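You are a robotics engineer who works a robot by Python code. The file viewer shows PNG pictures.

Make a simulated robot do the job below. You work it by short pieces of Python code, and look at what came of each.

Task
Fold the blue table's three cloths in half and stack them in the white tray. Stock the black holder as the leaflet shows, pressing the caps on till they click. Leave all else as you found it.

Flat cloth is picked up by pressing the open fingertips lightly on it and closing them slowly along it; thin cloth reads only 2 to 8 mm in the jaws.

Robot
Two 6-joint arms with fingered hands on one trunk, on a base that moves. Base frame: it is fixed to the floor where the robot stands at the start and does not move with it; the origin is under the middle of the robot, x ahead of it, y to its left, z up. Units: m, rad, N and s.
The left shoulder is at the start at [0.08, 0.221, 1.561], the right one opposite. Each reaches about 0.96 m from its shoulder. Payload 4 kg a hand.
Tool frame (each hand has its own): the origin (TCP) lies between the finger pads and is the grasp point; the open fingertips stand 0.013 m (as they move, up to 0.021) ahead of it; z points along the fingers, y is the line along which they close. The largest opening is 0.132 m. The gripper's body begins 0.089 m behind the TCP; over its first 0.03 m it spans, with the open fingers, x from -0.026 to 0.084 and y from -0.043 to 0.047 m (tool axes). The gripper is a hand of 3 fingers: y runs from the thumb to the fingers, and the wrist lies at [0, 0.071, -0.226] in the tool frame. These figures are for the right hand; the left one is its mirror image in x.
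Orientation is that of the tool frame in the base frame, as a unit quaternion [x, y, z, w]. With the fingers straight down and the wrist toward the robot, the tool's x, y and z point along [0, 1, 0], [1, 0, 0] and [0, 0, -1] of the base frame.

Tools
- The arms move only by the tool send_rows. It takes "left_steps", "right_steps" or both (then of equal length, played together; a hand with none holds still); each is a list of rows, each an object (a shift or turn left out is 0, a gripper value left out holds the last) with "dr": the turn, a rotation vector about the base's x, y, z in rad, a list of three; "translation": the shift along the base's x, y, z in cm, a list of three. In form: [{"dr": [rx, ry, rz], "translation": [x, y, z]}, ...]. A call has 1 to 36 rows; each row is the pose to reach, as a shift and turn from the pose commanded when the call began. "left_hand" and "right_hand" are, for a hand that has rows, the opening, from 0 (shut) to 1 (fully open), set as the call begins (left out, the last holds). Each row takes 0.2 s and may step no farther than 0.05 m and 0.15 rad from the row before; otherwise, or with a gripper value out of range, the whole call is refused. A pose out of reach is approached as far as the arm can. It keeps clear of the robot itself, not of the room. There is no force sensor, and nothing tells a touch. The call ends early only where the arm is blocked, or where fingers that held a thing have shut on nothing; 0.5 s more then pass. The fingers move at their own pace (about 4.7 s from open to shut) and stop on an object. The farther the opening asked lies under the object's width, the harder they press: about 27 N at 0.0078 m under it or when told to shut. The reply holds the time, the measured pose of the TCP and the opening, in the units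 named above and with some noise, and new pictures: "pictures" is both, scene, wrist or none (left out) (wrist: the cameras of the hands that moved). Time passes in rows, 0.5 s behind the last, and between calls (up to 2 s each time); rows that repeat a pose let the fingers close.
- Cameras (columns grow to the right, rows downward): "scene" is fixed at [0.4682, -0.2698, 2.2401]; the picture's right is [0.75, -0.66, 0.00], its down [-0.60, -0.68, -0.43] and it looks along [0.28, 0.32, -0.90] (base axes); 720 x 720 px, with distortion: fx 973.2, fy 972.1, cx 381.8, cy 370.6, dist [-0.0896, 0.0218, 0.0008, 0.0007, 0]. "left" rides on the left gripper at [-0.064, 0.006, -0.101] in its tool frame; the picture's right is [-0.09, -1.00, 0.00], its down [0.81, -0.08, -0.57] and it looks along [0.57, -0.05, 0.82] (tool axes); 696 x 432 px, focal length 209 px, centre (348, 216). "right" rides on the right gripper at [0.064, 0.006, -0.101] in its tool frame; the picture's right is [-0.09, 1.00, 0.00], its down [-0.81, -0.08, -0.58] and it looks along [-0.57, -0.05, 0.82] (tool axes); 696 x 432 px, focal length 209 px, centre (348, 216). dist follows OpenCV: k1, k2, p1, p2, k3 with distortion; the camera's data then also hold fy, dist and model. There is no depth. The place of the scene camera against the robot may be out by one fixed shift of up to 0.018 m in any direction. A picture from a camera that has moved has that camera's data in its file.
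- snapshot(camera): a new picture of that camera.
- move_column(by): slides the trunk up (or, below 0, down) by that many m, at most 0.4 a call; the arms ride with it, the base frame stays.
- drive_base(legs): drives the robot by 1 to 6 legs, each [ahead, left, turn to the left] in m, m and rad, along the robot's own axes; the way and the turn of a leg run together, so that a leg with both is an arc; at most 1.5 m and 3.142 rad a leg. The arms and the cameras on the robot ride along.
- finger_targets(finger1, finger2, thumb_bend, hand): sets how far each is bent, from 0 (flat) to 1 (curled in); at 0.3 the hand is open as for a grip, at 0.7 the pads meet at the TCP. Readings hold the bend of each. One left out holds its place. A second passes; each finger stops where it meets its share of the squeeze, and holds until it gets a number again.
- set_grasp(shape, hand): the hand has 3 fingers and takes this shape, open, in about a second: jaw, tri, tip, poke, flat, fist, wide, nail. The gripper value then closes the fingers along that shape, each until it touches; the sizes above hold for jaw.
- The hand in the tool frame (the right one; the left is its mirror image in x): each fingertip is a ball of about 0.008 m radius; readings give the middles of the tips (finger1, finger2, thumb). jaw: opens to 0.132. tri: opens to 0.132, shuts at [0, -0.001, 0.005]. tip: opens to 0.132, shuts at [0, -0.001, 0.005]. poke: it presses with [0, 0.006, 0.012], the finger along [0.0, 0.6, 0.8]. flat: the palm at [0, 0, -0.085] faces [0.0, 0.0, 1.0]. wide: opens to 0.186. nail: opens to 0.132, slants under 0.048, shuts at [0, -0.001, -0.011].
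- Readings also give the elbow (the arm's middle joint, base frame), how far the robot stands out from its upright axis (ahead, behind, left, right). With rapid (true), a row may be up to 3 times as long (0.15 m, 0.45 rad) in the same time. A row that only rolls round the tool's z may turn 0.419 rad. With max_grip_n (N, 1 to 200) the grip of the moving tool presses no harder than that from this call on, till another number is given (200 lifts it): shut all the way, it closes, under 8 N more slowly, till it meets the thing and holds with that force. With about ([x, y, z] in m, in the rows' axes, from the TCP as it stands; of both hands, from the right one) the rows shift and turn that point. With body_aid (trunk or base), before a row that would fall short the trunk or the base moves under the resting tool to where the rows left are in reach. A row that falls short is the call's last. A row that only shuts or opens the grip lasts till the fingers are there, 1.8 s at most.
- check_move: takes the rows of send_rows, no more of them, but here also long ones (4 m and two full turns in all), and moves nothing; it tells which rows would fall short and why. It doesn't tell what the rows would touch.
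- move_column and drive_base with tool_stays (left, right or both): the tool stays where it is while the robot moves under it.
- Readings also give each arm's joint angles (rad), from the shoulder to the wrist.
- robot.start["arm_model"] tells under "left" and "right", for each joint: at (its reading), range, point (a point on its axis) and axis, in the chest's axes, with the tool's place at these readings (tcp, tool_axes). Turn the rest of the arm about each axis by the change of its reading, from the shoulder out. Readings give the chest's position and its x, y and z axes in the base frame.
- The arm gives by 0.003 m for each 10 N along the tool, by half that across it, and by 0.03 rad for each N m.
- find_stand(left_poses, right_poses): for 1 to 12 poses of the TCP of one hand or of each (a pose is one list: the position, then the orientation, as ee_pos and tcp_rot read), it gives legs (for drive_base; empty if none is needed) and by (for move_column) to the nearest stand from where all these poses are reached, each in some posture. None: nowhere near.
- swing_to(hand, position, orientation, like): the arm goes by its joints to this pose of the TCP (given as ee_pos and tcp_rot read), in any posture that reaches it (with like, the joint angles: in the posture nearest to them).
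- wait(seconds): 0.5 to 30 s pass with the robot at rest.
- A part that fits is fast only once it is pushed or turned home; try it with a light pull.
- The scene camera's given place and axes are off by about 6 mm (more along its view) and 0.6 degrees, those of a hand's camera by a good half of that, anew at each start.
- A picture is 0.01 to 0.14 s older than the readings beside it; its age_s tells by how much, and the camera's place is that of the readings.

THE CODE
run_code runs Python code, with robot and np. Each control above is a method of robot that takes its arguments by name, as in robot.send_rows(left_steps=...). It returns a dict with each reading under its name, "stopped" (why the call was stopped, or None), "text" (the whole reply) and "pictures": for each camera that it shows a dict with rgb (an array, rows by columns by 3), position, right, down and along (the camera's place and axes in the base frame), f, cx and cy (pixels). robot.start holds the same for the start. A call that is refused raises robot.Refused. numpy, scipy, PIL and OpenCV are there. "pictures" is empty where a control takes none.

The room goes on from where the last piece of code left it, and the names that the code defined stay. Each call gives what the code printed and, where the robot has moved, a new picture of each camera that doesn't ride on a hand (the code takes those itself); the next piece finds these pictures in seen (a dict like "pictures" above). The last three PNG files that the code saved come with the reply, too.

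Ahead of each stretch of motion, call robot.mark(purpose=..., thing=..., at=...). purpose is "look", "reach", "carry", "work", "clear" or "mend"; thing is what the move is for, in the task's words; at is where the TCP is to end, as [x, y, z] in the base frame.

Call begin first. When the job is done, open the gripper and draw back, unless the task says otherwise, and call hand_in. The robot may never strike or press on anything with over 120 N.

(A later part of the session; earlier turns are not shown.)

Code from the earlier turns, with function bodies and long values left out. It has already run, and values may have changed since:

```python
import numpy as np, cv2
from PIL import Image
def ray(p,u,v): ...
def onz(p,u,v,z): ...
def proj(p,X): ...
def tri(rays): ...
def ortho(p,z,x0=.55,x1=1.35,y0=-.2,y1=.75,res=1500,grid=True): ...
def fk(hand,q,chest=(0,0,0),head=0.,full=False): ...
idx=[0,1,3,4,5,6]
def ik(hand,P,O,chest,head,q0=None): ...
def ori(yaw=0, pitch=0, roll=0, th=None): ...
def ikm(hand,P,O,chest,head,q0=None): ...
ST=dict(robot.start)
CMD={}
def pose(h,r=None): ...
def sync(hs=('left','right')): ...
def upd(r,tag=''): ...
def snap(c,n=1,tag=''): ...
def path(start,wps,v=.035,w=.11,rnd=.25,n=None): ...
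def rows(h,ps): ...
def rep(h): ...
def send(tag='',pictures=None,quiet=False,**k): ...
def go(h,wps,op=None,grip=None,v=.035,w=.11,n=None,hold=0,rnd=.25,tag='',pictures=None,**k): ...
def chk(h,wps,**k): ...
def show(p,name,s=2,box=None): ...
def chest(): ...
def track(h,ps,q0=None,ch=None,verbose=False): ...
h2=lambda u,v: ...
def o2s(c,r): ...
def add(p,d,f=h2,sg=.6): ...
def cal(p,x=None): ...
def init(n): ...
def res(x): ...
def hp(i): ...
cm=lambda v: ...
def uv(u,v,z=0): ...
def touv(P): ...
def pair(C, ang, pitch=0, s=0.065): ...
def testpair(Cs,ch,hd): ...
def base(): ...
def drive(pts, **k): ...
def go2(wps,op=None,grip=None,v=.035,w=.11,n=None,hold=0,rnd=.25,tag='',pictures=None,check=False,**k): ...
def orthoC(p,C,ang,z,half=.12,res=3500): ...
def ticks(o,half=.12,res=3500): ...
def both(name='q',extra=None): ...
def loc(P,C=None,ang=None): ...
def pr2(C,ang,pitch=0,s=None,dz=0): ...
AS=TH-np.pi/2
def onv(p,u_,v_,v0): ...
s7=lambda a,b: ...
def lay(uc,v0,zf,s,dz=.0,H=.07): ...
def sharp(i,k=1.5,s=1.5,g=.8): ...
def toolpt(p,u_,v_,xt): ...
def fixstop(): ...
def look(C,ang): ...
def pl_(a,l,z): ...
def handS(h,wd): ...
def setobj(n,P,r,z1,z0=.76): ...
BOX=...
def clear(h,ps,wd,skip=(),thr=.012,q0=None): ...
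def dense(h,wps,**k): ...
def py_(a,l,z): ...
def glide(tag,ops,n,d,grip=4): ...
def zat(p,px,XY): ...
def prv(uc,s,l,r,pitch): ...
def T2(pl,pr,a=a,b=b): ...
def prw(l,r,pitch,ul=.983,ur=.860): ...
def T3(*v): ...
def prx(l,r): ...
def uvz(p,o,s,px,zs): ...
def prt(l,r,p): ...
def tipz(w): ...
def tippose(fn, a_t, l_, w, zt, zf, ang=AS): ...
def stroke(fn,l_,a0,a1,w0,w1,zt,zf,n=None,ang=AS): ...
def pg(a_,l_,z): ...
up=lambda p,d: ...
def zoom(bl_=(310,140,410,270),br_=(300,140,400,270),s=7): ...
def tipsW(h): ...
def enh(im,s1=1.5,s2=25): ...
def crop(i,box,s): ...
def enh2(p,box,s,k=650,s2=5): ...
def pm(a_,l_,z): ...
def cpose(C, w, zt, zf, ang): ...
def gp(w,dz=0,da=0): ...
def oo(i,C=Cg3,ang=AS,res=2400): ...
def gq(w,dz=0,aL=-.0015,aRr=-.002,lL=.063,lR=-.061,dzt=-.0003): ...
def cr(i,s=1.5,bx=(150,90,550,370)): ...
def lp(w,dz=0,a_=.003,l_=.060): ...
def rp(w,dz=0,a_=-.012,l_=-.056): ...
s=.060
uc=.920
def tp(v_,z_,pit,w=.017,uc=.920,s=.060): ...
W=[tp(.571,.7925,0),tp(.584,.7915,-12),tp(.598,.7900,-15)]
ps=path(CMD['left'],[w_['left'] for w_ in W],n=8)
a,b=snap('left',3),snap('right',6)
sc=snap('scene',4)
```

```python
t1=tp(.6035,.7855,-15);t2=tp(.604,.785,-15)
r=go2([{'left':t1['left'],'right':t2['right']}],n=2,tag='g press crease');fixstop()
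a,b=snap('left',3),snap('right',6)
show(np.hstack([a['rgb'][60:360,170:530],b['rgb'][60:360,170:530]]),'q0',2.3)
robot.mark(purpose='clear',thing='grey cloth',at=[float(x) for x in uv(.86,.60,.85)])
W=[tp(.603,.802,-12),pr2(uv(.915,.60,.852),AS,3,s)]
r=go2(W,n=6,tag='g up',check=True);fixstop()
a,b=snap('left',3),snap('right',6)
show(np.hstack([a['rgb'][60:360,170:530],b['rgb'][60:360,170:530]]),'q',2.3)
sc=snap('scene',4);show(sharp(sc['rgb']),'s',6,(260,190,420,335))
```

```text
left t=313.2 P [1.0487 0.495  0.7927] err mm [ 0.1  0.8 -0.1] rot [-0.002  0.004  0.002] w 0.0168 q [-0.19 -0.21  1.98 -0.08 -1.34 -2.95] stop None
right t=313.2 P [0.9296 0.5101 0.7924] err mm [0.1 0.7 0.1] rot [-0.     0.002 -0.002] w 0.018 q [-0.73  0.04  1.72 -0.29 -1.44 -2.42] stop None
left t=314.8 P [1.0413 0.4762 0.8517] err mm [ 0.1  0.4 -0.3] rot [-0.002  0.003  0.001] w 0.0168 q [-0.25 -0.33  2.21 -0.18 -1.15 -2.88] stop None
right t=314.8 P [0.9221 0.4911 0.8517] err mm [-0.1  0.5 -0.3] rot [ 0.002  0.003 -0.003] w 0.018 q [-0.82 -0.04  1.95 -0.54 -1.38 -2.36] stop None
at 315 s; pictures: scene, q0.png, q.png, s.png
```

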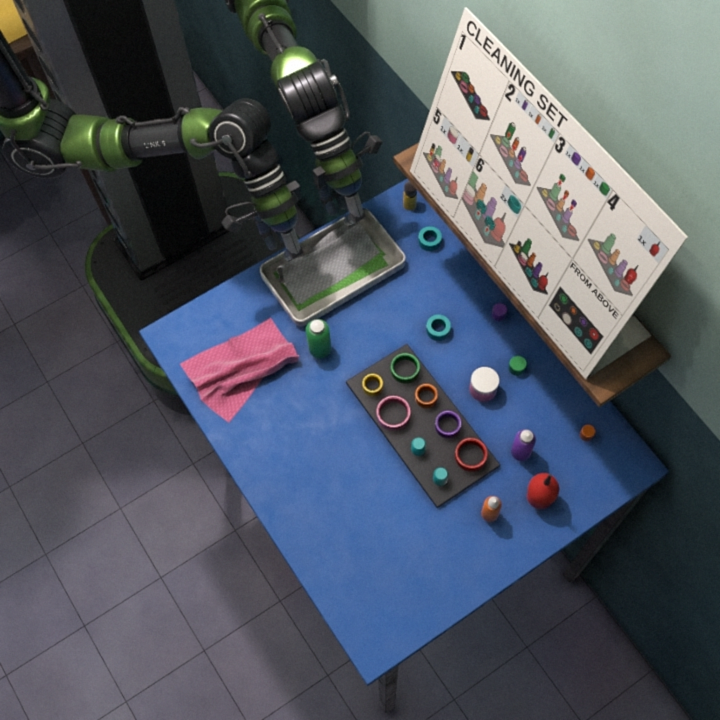

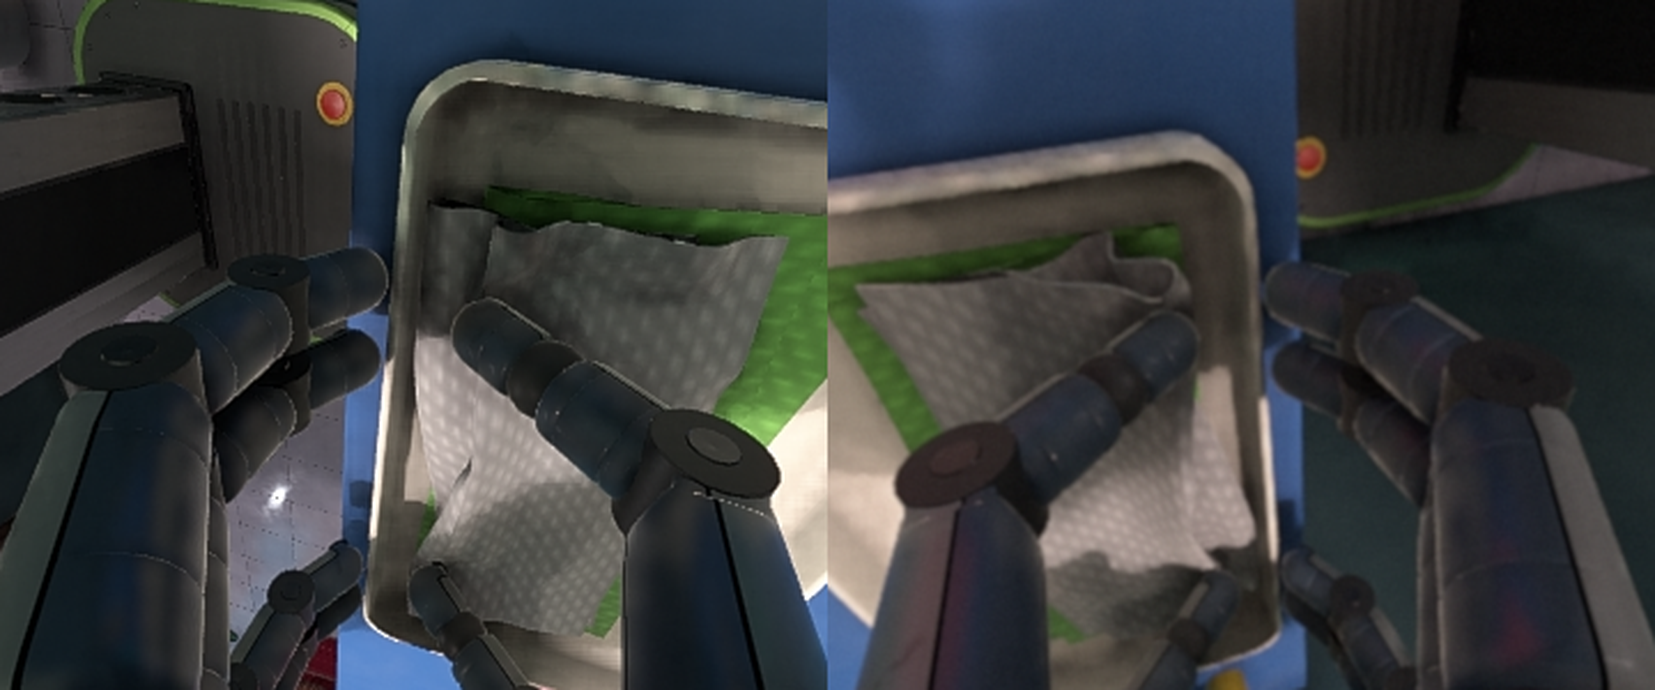

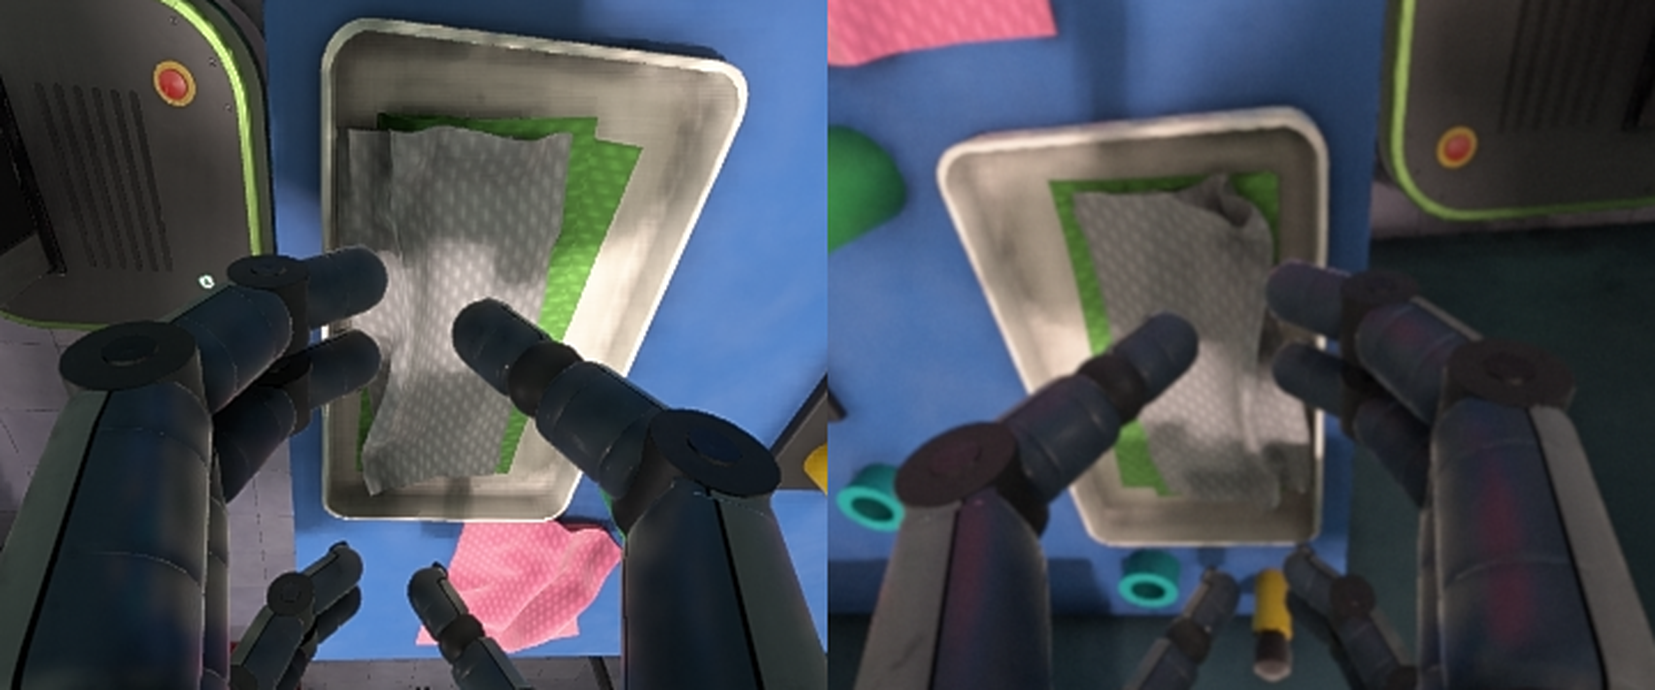

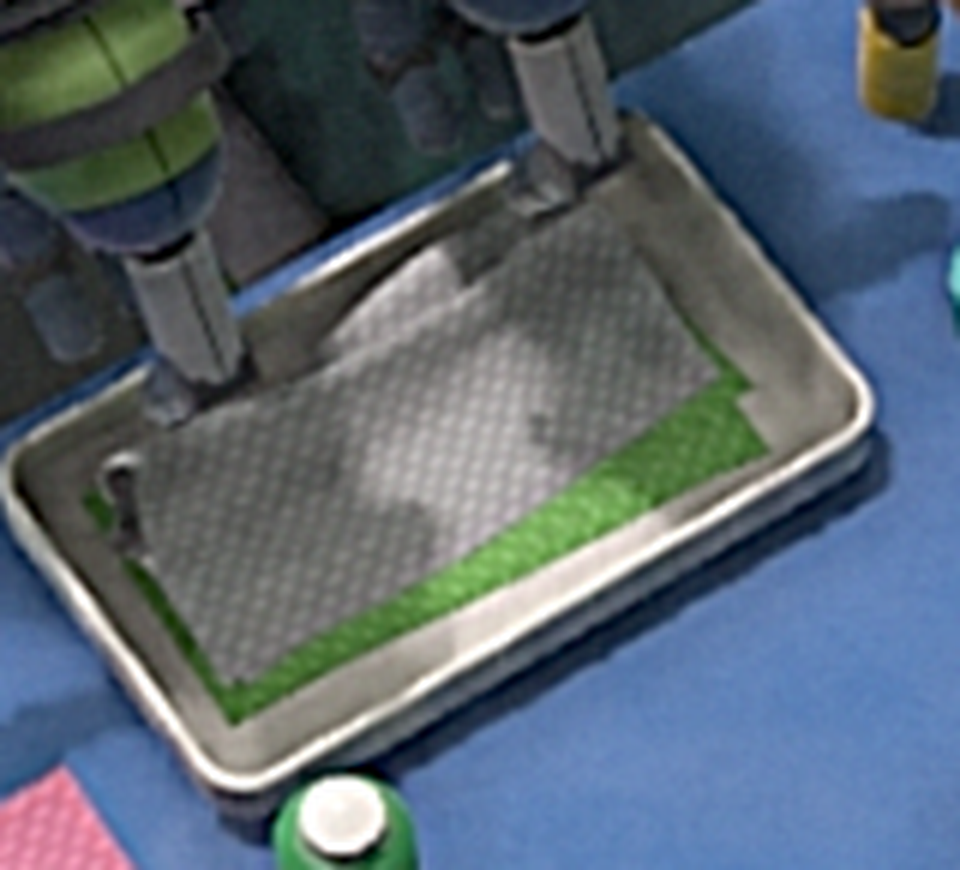

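```python
Ct=uv(.92,.56,0)
A=ticks(orthoC(cal(a),Ct,AS,.778));B=ticks(orthoC(cal(b),Ct,AS,.778));S_=ticks(orthoC(cal(sc),Ct,AS,.778))
Image.fromarray(np.hstack([A[200:700],B[200:700]])).save('w.png')
sc=snap('scene',8)
Cpk=uv(.696,.49,0)
Image.fromarray(np.hstack([S_,ticks(orthoC(cal(dict(sc,rgb=sharp(sc['rgb']))),Cpk,AS,.763))])).save('w2.png')
```

```text
at 315 s; pictures: w.png, w2.png
```

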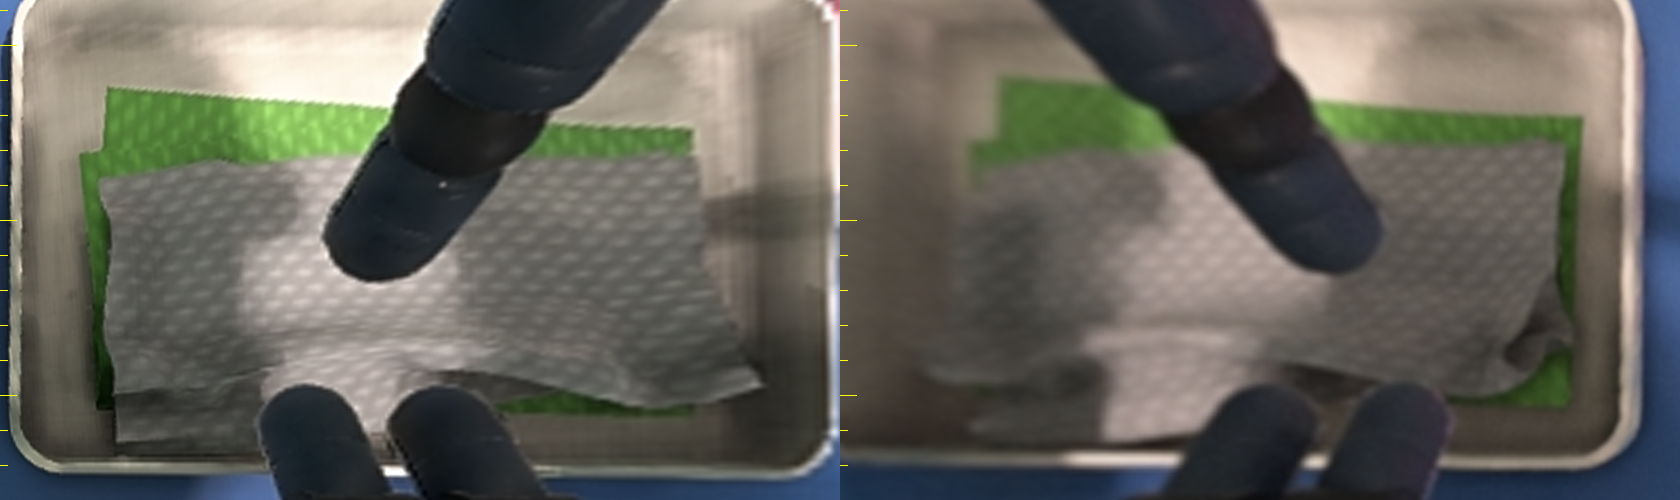

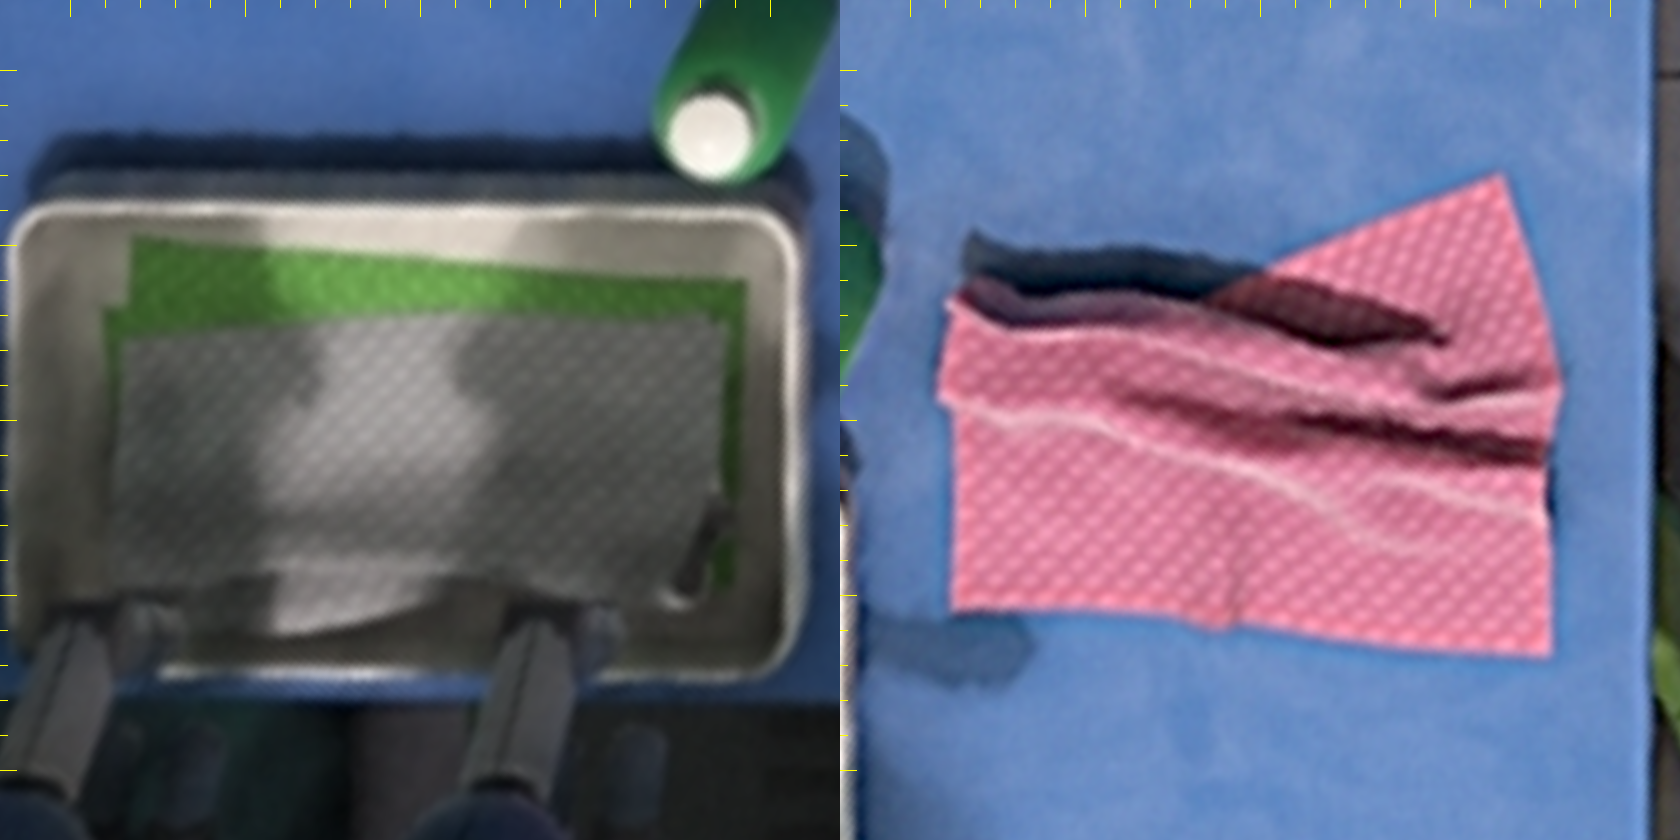

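```python
for v_ in(.44,.50,.56,.62):
  for z_ in(.772,.83,.90):
    for h,u_ in(('left',.757),('right',.637)):
        q,e,m=ik(h,uv(u_,v_,z_),ori(180,0,0,AS),*chest(),np.array(ST[h+'_joint angles']))
        print(v_,z_,h,round(e,4),round(m,2),q[idx].round(2),end=' | ')
    print()
```

```text
0.44 0.772 left 0.0 0.57 [-0.59  0.35  1.23 -0.43 -1.01 -2.43] | 0.44 0.772 right 0.0022 0.0 [-0.1   0.11  1.55 -0.09 -0.97 -3.  ] | 
0.44 0.83 left 0.0 0.49 [-0.59  0.34  1.4  -0.4  -1.17 -2.51] | 0.44 0.83 right 0.0046 0.0 [-0.11  0.12  1.71 -0.1  -1.13 -3.  ] | 
0.44 0.9 left 0.0 0.42 [-0.59  0.37  1.56 -0.37 -1.34 -2.58] | 0.44 0.9 right 0.008 0.0 [-0.11  0.16  1.86 -0.1  -1.33 -3.  ] | 
0.5 0.772 left 0.0 0.62 [-0.66  0.2   1.43 -0.46 -1.09 -2.38] | 0.5 0.772 right 0.0 0.0 [-0.12 -0.05  1.73 -0.09 -0.99 -3.  ] | 
0.5 0.83 left 0.0 0.54 [-0.66  0.21  1.59 -0.43 -1.25 -2.46] | 0.5 0.83 right 0.0023 0.0 [-0.12 -0.04  1.89 -0.1  -1.16 -3.  ] | 
0.5 0.9 left 0.0 0.46 [-0.66  0.25  1.75 -0.41 -1.42 -2.54] | 0.5 0.9 right 0.0057 0.0 [-0.13  0.01  2.05 -0.1  -1.36 -3.  ] | 
0.56 0.772 left 0.0 0.69 [-0.75  0.08  1.59 -0.5  -1.16 -2.31] | 0.56 0.772 right 0.0 0.03 [-0.14 -0.21  1.89 -0.11 -0.99 -2.97] | 
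0.56 0.83 left 0.0 0.61 [-0.75  0.09  1.75 -0.47 -1.31 -2.4 ] | 0.56 0.83 right 0.0 0.01 [-0.14 -0.2   2.05 -0.1  -1.16 -2.99] | 
0.56 0.9 left 0.0 0.52 [-0.75  0.13  1.9  -0.45 -1.49 -2.49] | 0.56 0.9 right 0.0021 0.0 [-0.15 -0.14  2.21 -0.1  -1.37 -3.  ] | 
0.62 0.772 left 0.0 0.78 [-0.86 -0.04  1.72 -0.54 -1.23 -2.22] | 0.62 0.772 right 0.0 0.07 [-0.17 -0.37  2.01 -0.14 -0.96 -2.93] | 
0.62 0.83 left 0.0 0.63 [-0.86 -0.02  1.87 -0.52 -1.38 -2.31] | 0.62 0.83 right 0.0 0.05 [-0.17 -0.36  2.18 -0.12 -1.13 -2.95] | 
0.62 0.9 left 0.0 0.45 [-0.86  0.03  2.03 -0.51 -1.56 -2.41] | 0.62 0.9 right 0.0 0.02 [-0.17 -0.31  2.35 -0.12 -1.35 -2.98] |
at 315 s; pictures: none, as the robot has not moved
```

```python
aP=AS-np.radians(4.5)
W=[pr2(uv(.82,.585,.858),AS-.03,2,s),pr2(uv(.697,.535,.835),aP,0,s)]
for h in('left','right'):
    ps=path(CMD[h],[w_[h] for w_ in W],n=10);track(h,ps);clear(h,ps,.06)
robot.mark(purpose='reach',thing='pink cloth',at=[float(x) for x in W[-1]['right'][0]])
r=go2(W,n=10,op=.06/.132,tag='p over',check=True);fixstop()
Cpk=uv(.696,.51,0)
a,b=look(Cpk,AS)
a,b=snap('left',4),snap('right',8)
show(np.hstack([sharp(a['rgb'])[90:340,230:480],sharp(b['rgb'])[90:340,200:450]]),'z',3.6)
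```

```text
left n 10 max err 0.0000 min margin 0.13 last q [-0.69  0.14  1.7  -0.4  -1.26 -2.52] max dq 0.09
left clearance {}
right n 10 max err 0.0000 min margin 0.10 last q [-0.15 -0.14  2.01 -0.16 -1.19 -2.91] max dq 0.09
right clearance {}
left t=318.1 P [0.8161 0.4338 0.835 ] err mm [-0.1  0.4  0. ] rot [-0.002 -0.002 -0.001] w 0.0588 q [-0.7   0.13  1.72 -0.41 -1.27 -2.51] stop None
right t=318.1 P [0.699  0.4582 0.8345] err mm [ 0.4  0.7 -0.5] rot [-0.     0.    -0.001] w 0.0596 q [-0.15 -0.15  2.02 -0.16 -1.19 -2.9 ] stop None
left [-0.0207  0.0607] 0.835 0.0588 [ 0.0371  0.0367 -0.0392]
right [-0.0305 -0.0585] 0.8345 0.0596 [ 0.0386  0.0378 -0.0395]
at 318 s; pictures: scene, q.png, cmp2.png, z.png
```

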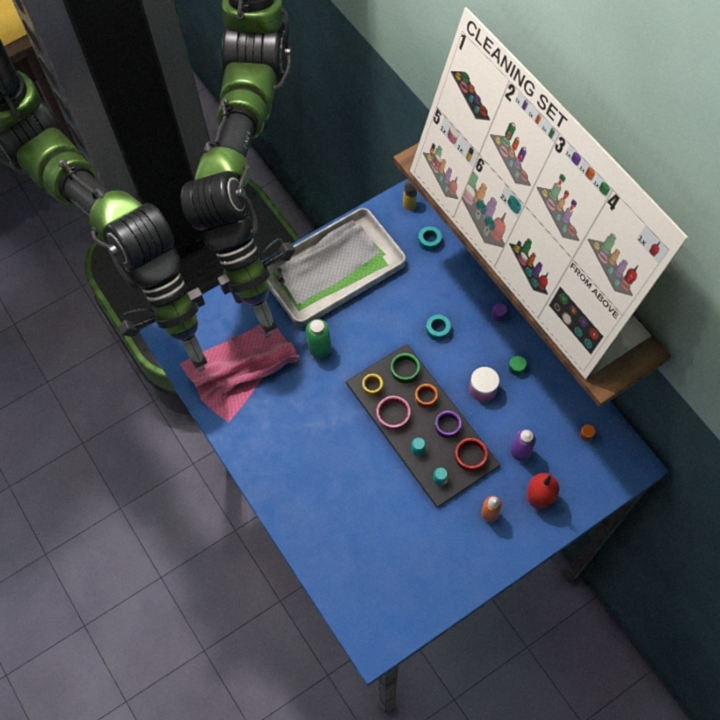

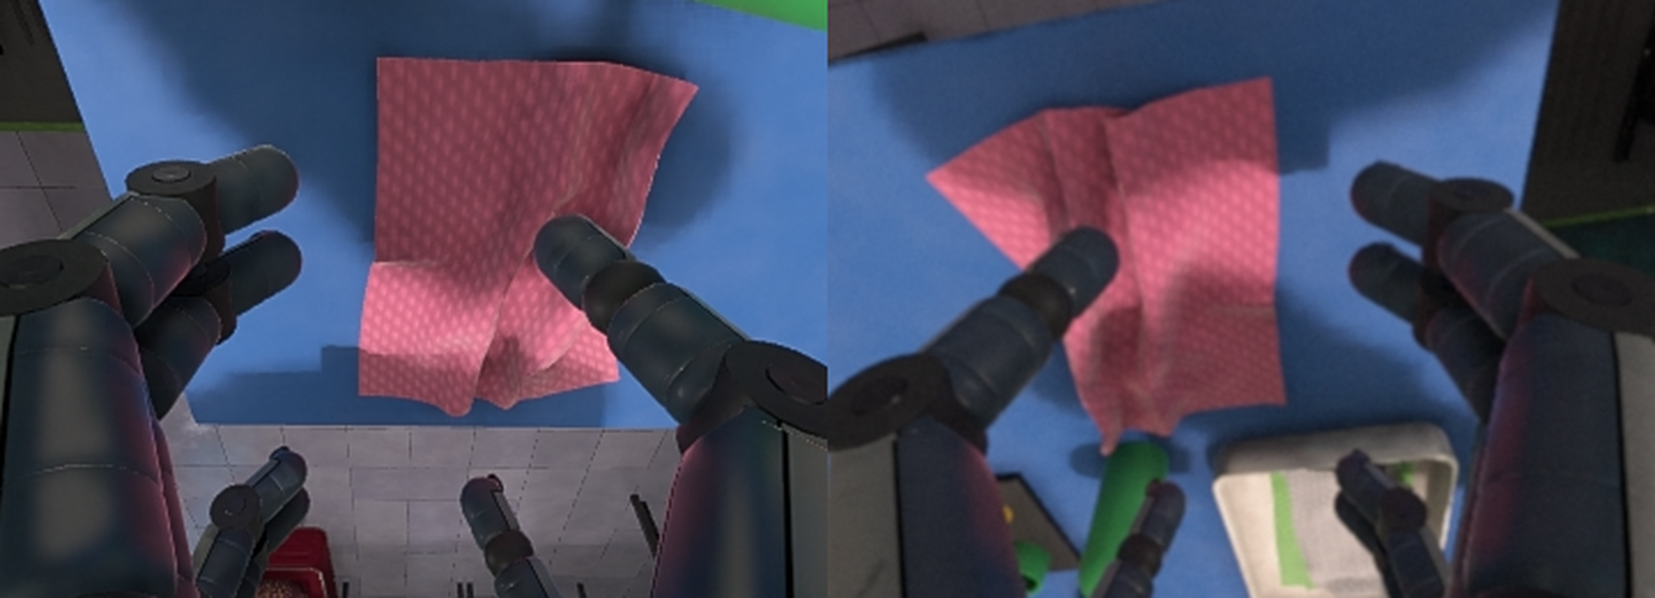

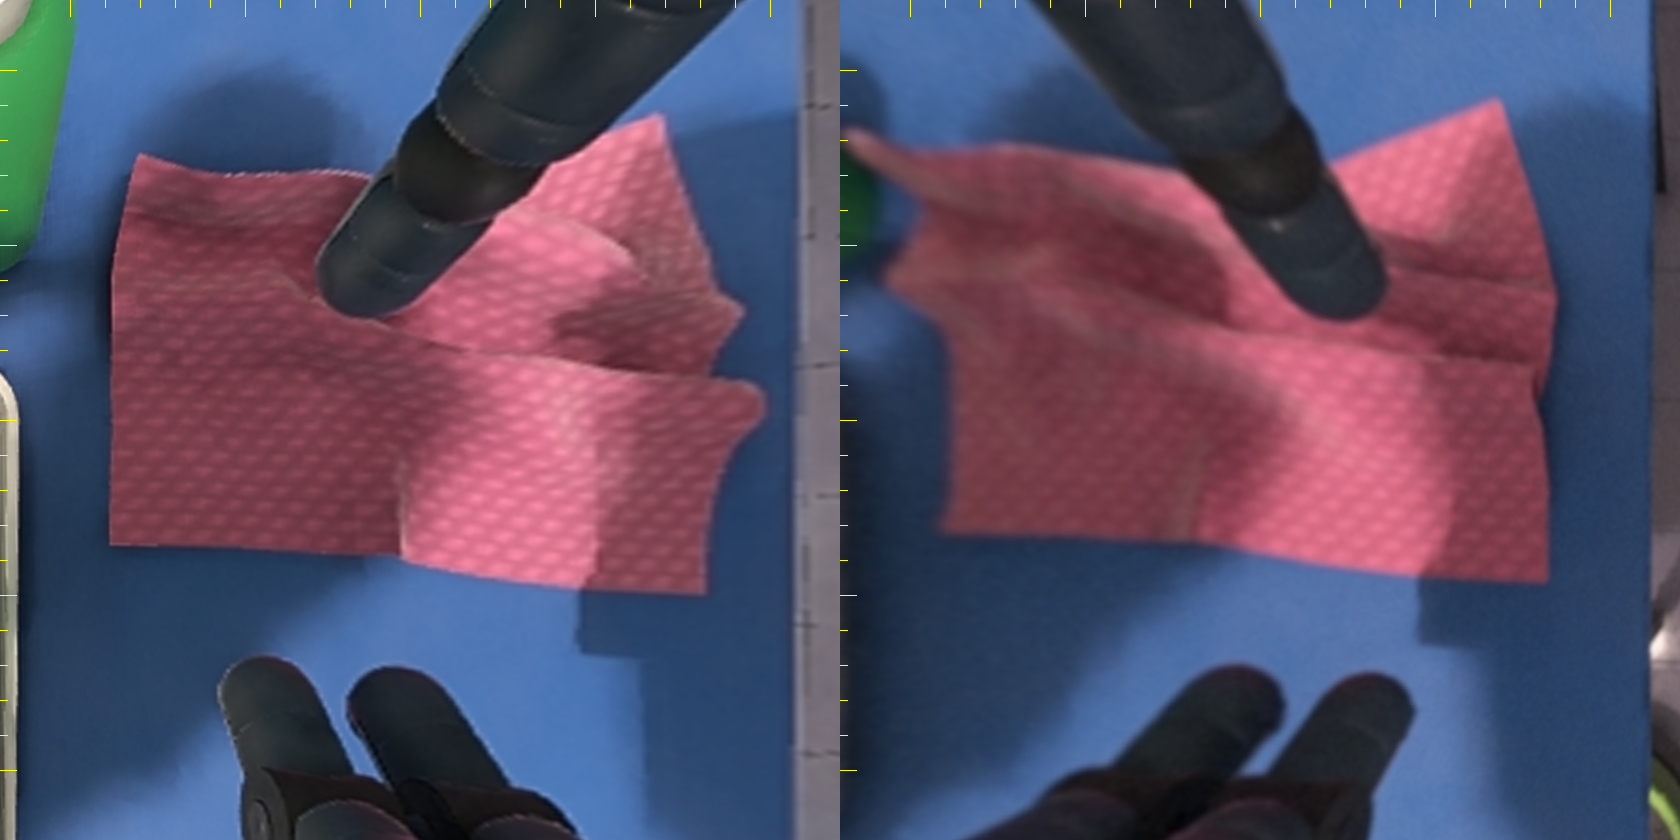

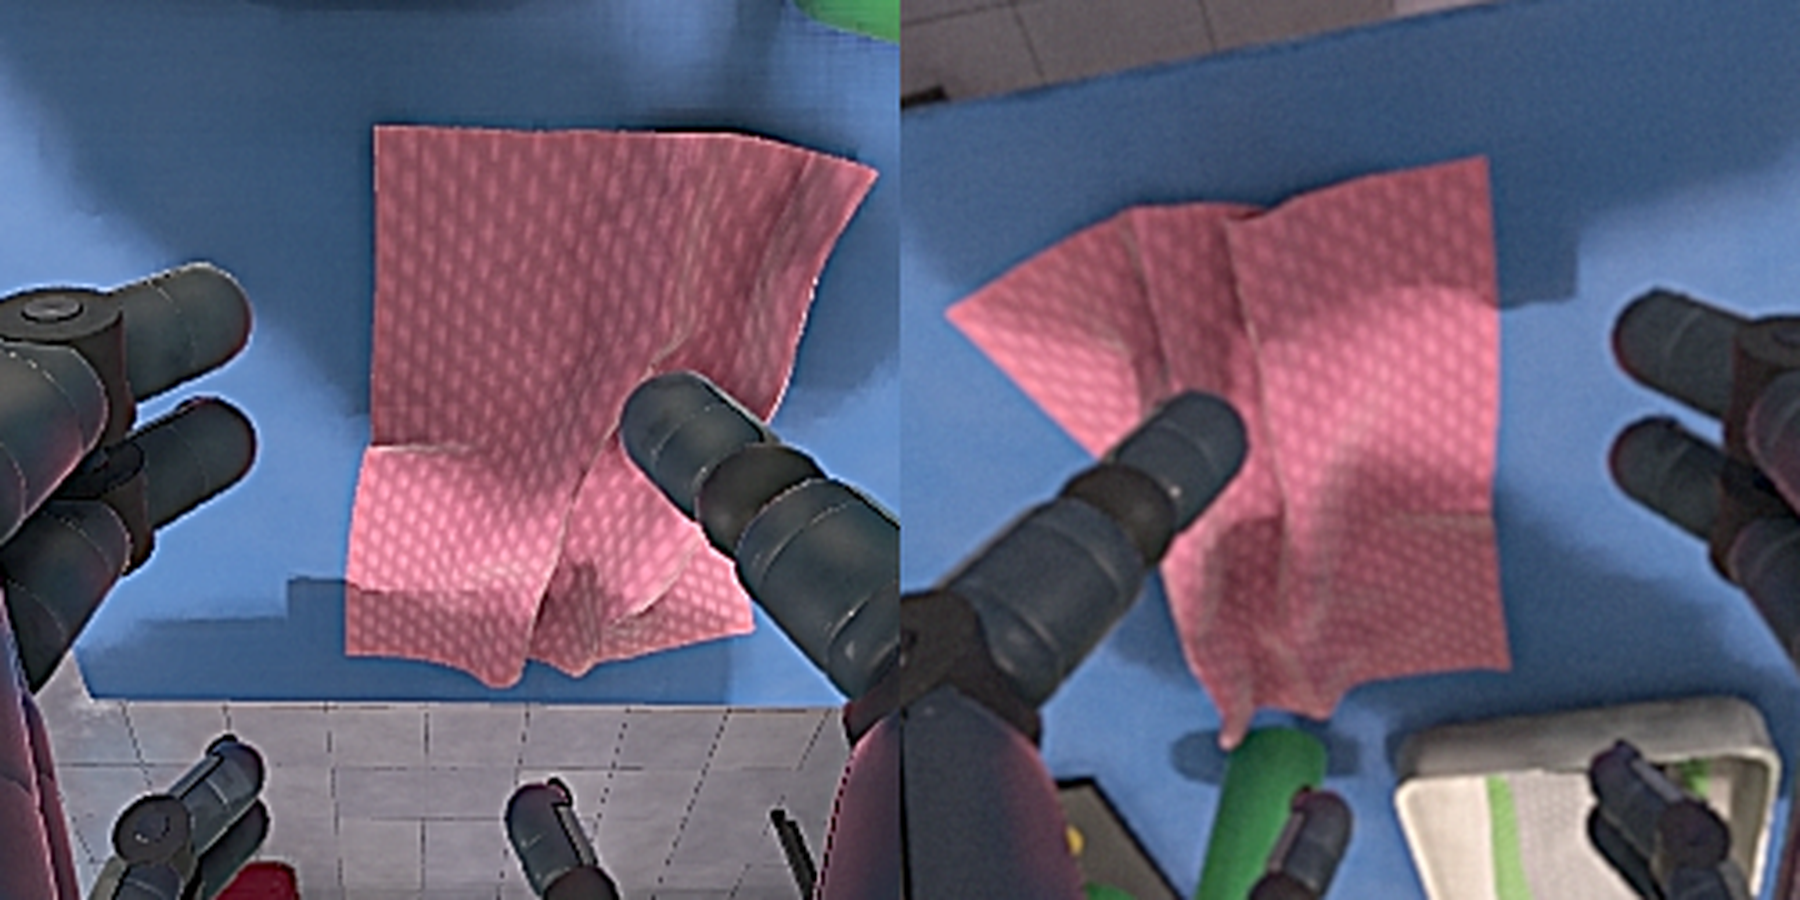

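```python
AK=np.array([np.cos(AS),np.sin(AS),0]);LK=np.array([-np.sin(AS),np.cos(AS),0])
def pk(a_,l_,z): return np.array([Cpk[0],Cpk[1],z])+a_*AK+l_*LK
def tR(a_t,l_,w,dz=0,zt=.7690,zf=.7672,ang=aP): return tippose(pk,a_t,l_,w,zt+dz,zf+dz,ang)
def tL(a_t,l_,w,dz=0,zt=.7686,zf=.7668,ang=aP): return tippose(pk,a_t,l_,w,zt+dz,zf+dz,ang)
R1=tR(.066,-.053,.080);L1=tL(-.014,.064,.060,0,.7690,.7735)
W=[{'left':up(L1,.035),'right':up(R1,.04)},{'left':up(L1,.016),'right':up(R1,.018)}]
for h in('left','right'):
    ps=path(CMD[h],[w_[h] for w_ in W],n=7);track(h,ps);clear(h,ps,.08)
robot.mark(purpose='mend',thing='pink cloth',at=[float(x) for x in R1[0]])
r=send('p approach',left=path(CMD['left'],[w_['left'] for w_ in W],n=7),right=path(CMD['right'],[w_['right'] for w_ in W],n=7),right_hand=.080/.132);fixstop()
a,b=look(Cpk,AS)
for h in('left','right'):
    for T in tipsW(h): print('   ',loc(T,Cpk,AS),T[2].round(4))
```

```text
left n 7 max err 0.0000 min margin 0.48 last q [-0.71  0.08  1.65 -0.37 -1.23 -2.48] max dq 0.02
left clearance {}
right n 7 max err 0.0000 min margin 0.10 last q [-0.16 -0.03  1.77 -0.18 -1.05 -2.87] max dq 0.05
right clearance {}
left t=320.1 P [0.8271 0.4648 0.7918] err mm [ 0.9  0.7 -0.1] rot [0.001 0.001 0.001] w 0.0588 q [-0.72  0.07  1.67 -0.38 -1.23 -2.47] stop None
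right t=320.1 P [0.7028 0.4099 0.7909] err mm [0.5 0.6 0.2] rot [ 0.004  0.005 -0.001] w 0.0792 q [-0.16 -0.04  1.78 -0.19 -1.06 -2.86] stop None
left [-0.0528  0.0678] 0.7918 0.0588 [ 0.0371  0.0367 -0.0392]
right [ 0.017  -0.0488] 0.7909 0.0792 [ 0.0478  0.0485 -0.0495]
    [-0.089   0.0825] 0.7902
    [-0.0906  0.0587] 0.7893
    [-0.0141  0.0645] 0.7848
    [-0.0316 -0.0575] 0.7853
    [-0.0305 -0.0339] 0.7856
    [ 0.0664 -0.0524] 0.7866
at 320 s; pictures: scene, q.png, cmp2.png
```

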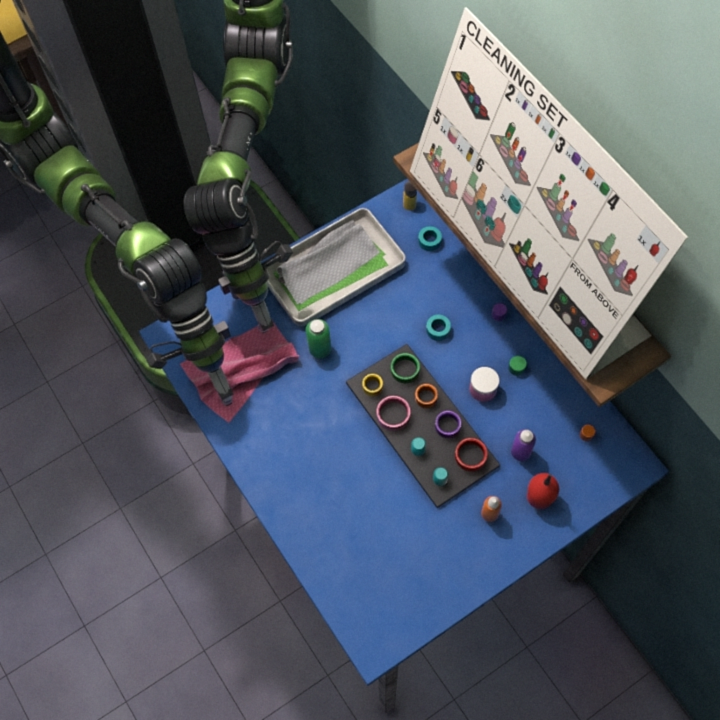

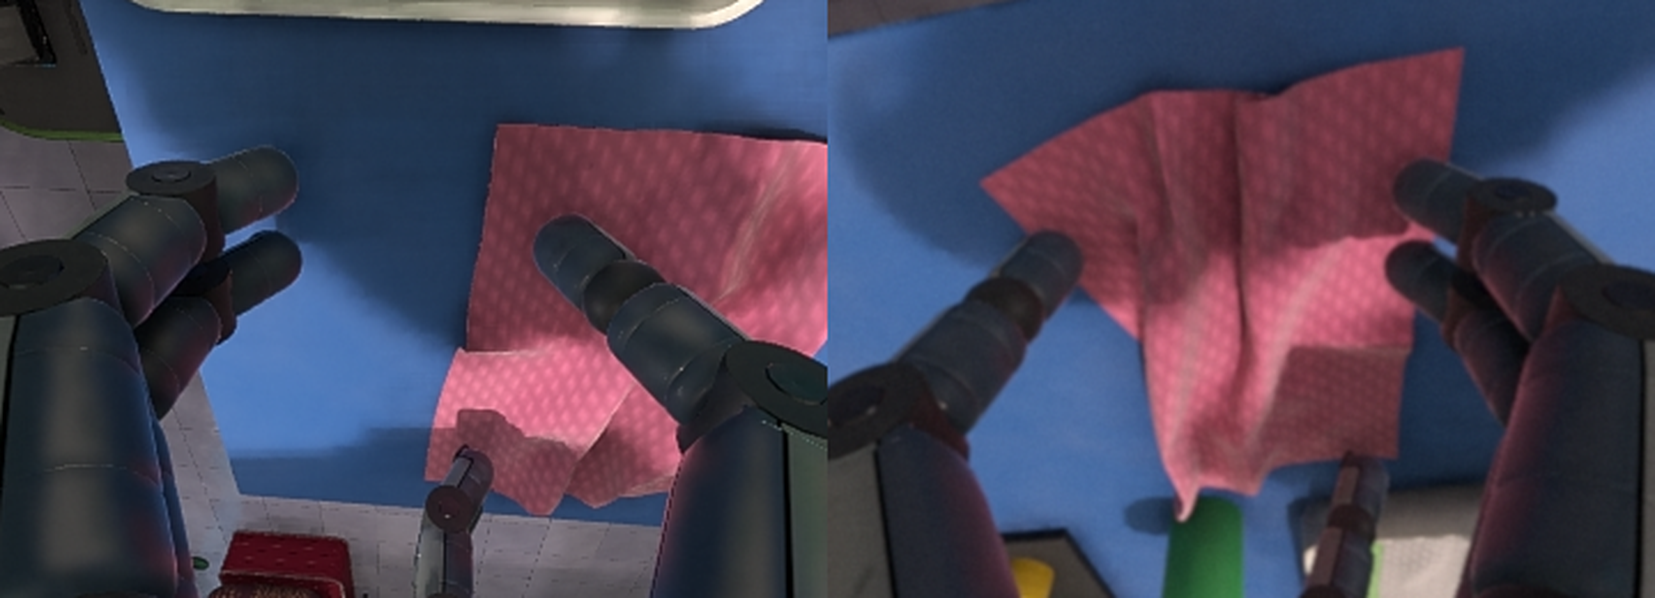

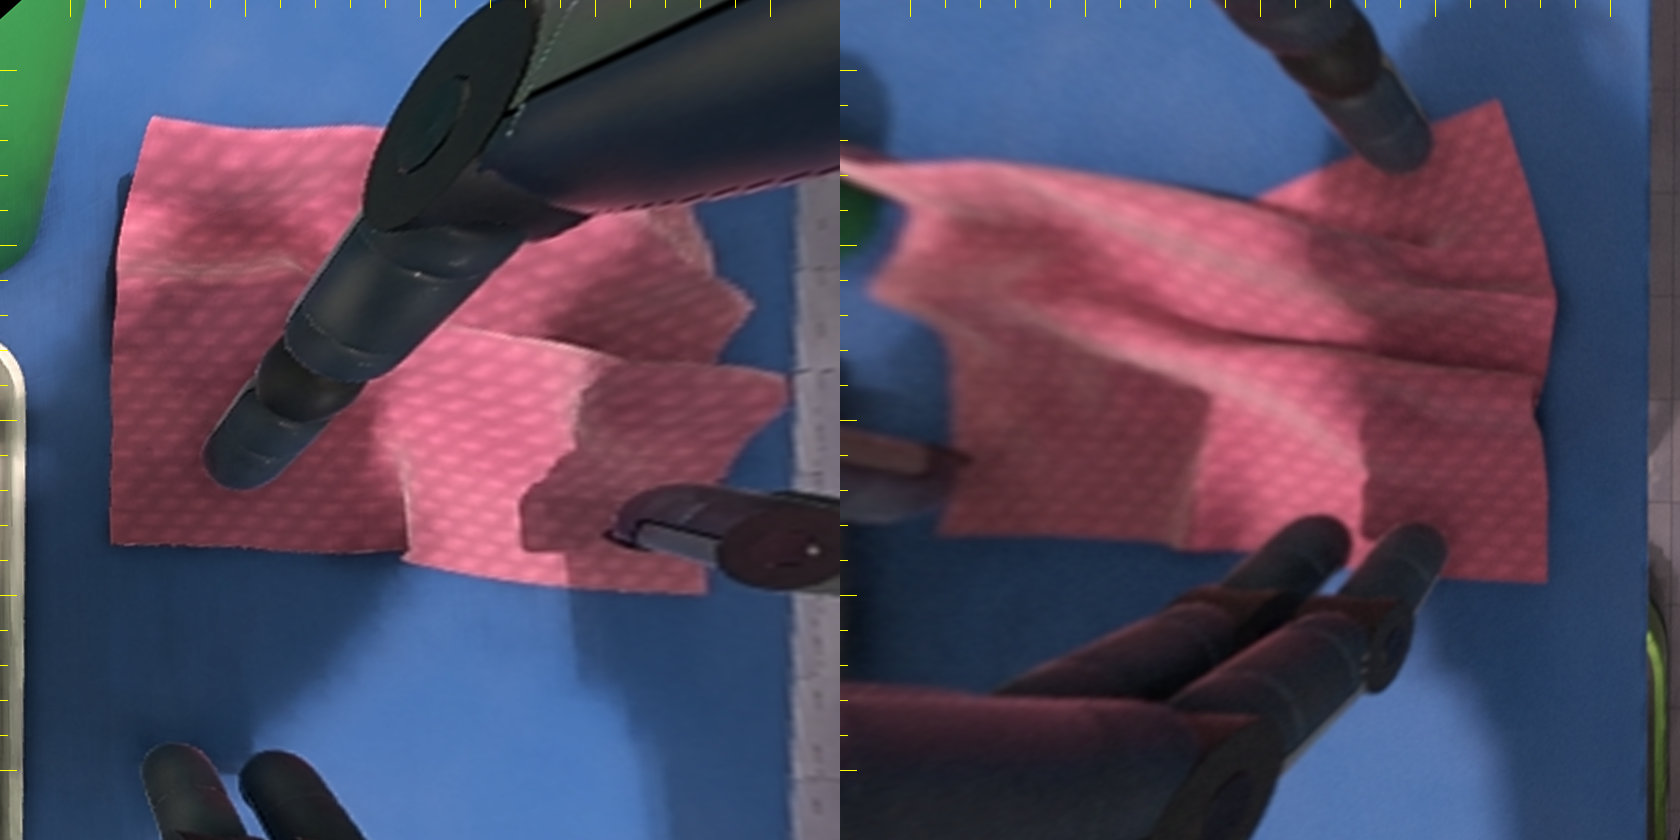

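```python
R1=tR(.0685,-.054,.080);L1=tL(-.014,.064,.060,0,.7695,.7735)
r=go2([{'left':up(L1,.007),'right':up(R1,.007)},{'left':L1,'right':R1}],n=3,tag='p press');fixstop()
for h in('left','right'):
    for T in tipsW(h): print('   ',loc(T,Cpk,AS),T[2].round(4))
n=9
R=[tR(.0685,-.054,.080+(.123-.080)*min(1,(i+1)/8),.0003) for i in range(n)]
L=path(CMD['left'],[tL(-.070,.067,.060,0,.7695,.7735)],n=n)
r=send('p spread',left=L,right=R,right_hand=.123/.132);fixstop()
a,b=look(Cpk,AS)
for h in('left','right'):
    for T in tipsW(h): print('   ',loc(T,Cpk,AS),T[2].round(4))
sc=snap('scene',4);show(sharp(sc['rgb']),'s',6,(160,280,320,430))
```

```text
left t=321.1 P [0.8273 0.4646 0.7768] err mm [1.1 0.4 0.7] rot [-0.     0.004 -0.001] w 0.0588 q [-0.72  0.07  1.63 -0.39 -1.18 -2.45] stop None
right t=321.1 P [0.7017 0.4073 0.7748] err mm [0.7 0.3 2.1] rot [ 0.008  0.004 -0.001] w 0.0792 q [-0.16 -0.04  1.73 -0.19 -1.01 -2.86] stop None
    [-0.0888  0.0828] 0.7749
    [-0.0904  0.059 ] 0.774
    [-0.0139  0.0646] 0.7701
    [-0.0307 -0.0576] 0.77
    [-0.0278 -0.0347] 0.7697
    [ 0.0691 -0.0532] 0.7703
left t=323.5 P [0.8369 0.519  0.7773] err mm [ 0.9 -0.4  1.2] rot [-0.004  0.005  0.001] w 0.0592 q [-0.81 -0.05  1.76 -0.44 -1.23 -2.37] stop None
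right t=323.5 P [0.706  0.4279 0.774 ] err mm [ 0.7 -0.1  1.1] rot [ 0.002  0.003 -0.001] w 0.1184 q [-0.18 -0.09  1.78 -0.2  -1.01 -2.84] stop None
left [-0.1078  0.0709] 0.7773 0.0592 [ 0.0371  0.0367 -0.0394]
right [-0.0013 -0.0478] 0.774 0.1184 [ 0.0675  0.0674 -0.0663]
    [-0.144   0.0855] 0.7752
    [-0.1455  0.0618] 0.7744
    [-0.0688  0.0688] 0.7697
    [-0.0696 -0.0557] 0.7682
    [-0.0675 -0.0305] 0.7682
    [ 0.0648 -0.0531] 0.7685
at 324 s; pictures: scene, q.png, cmp2.png, s.png
```

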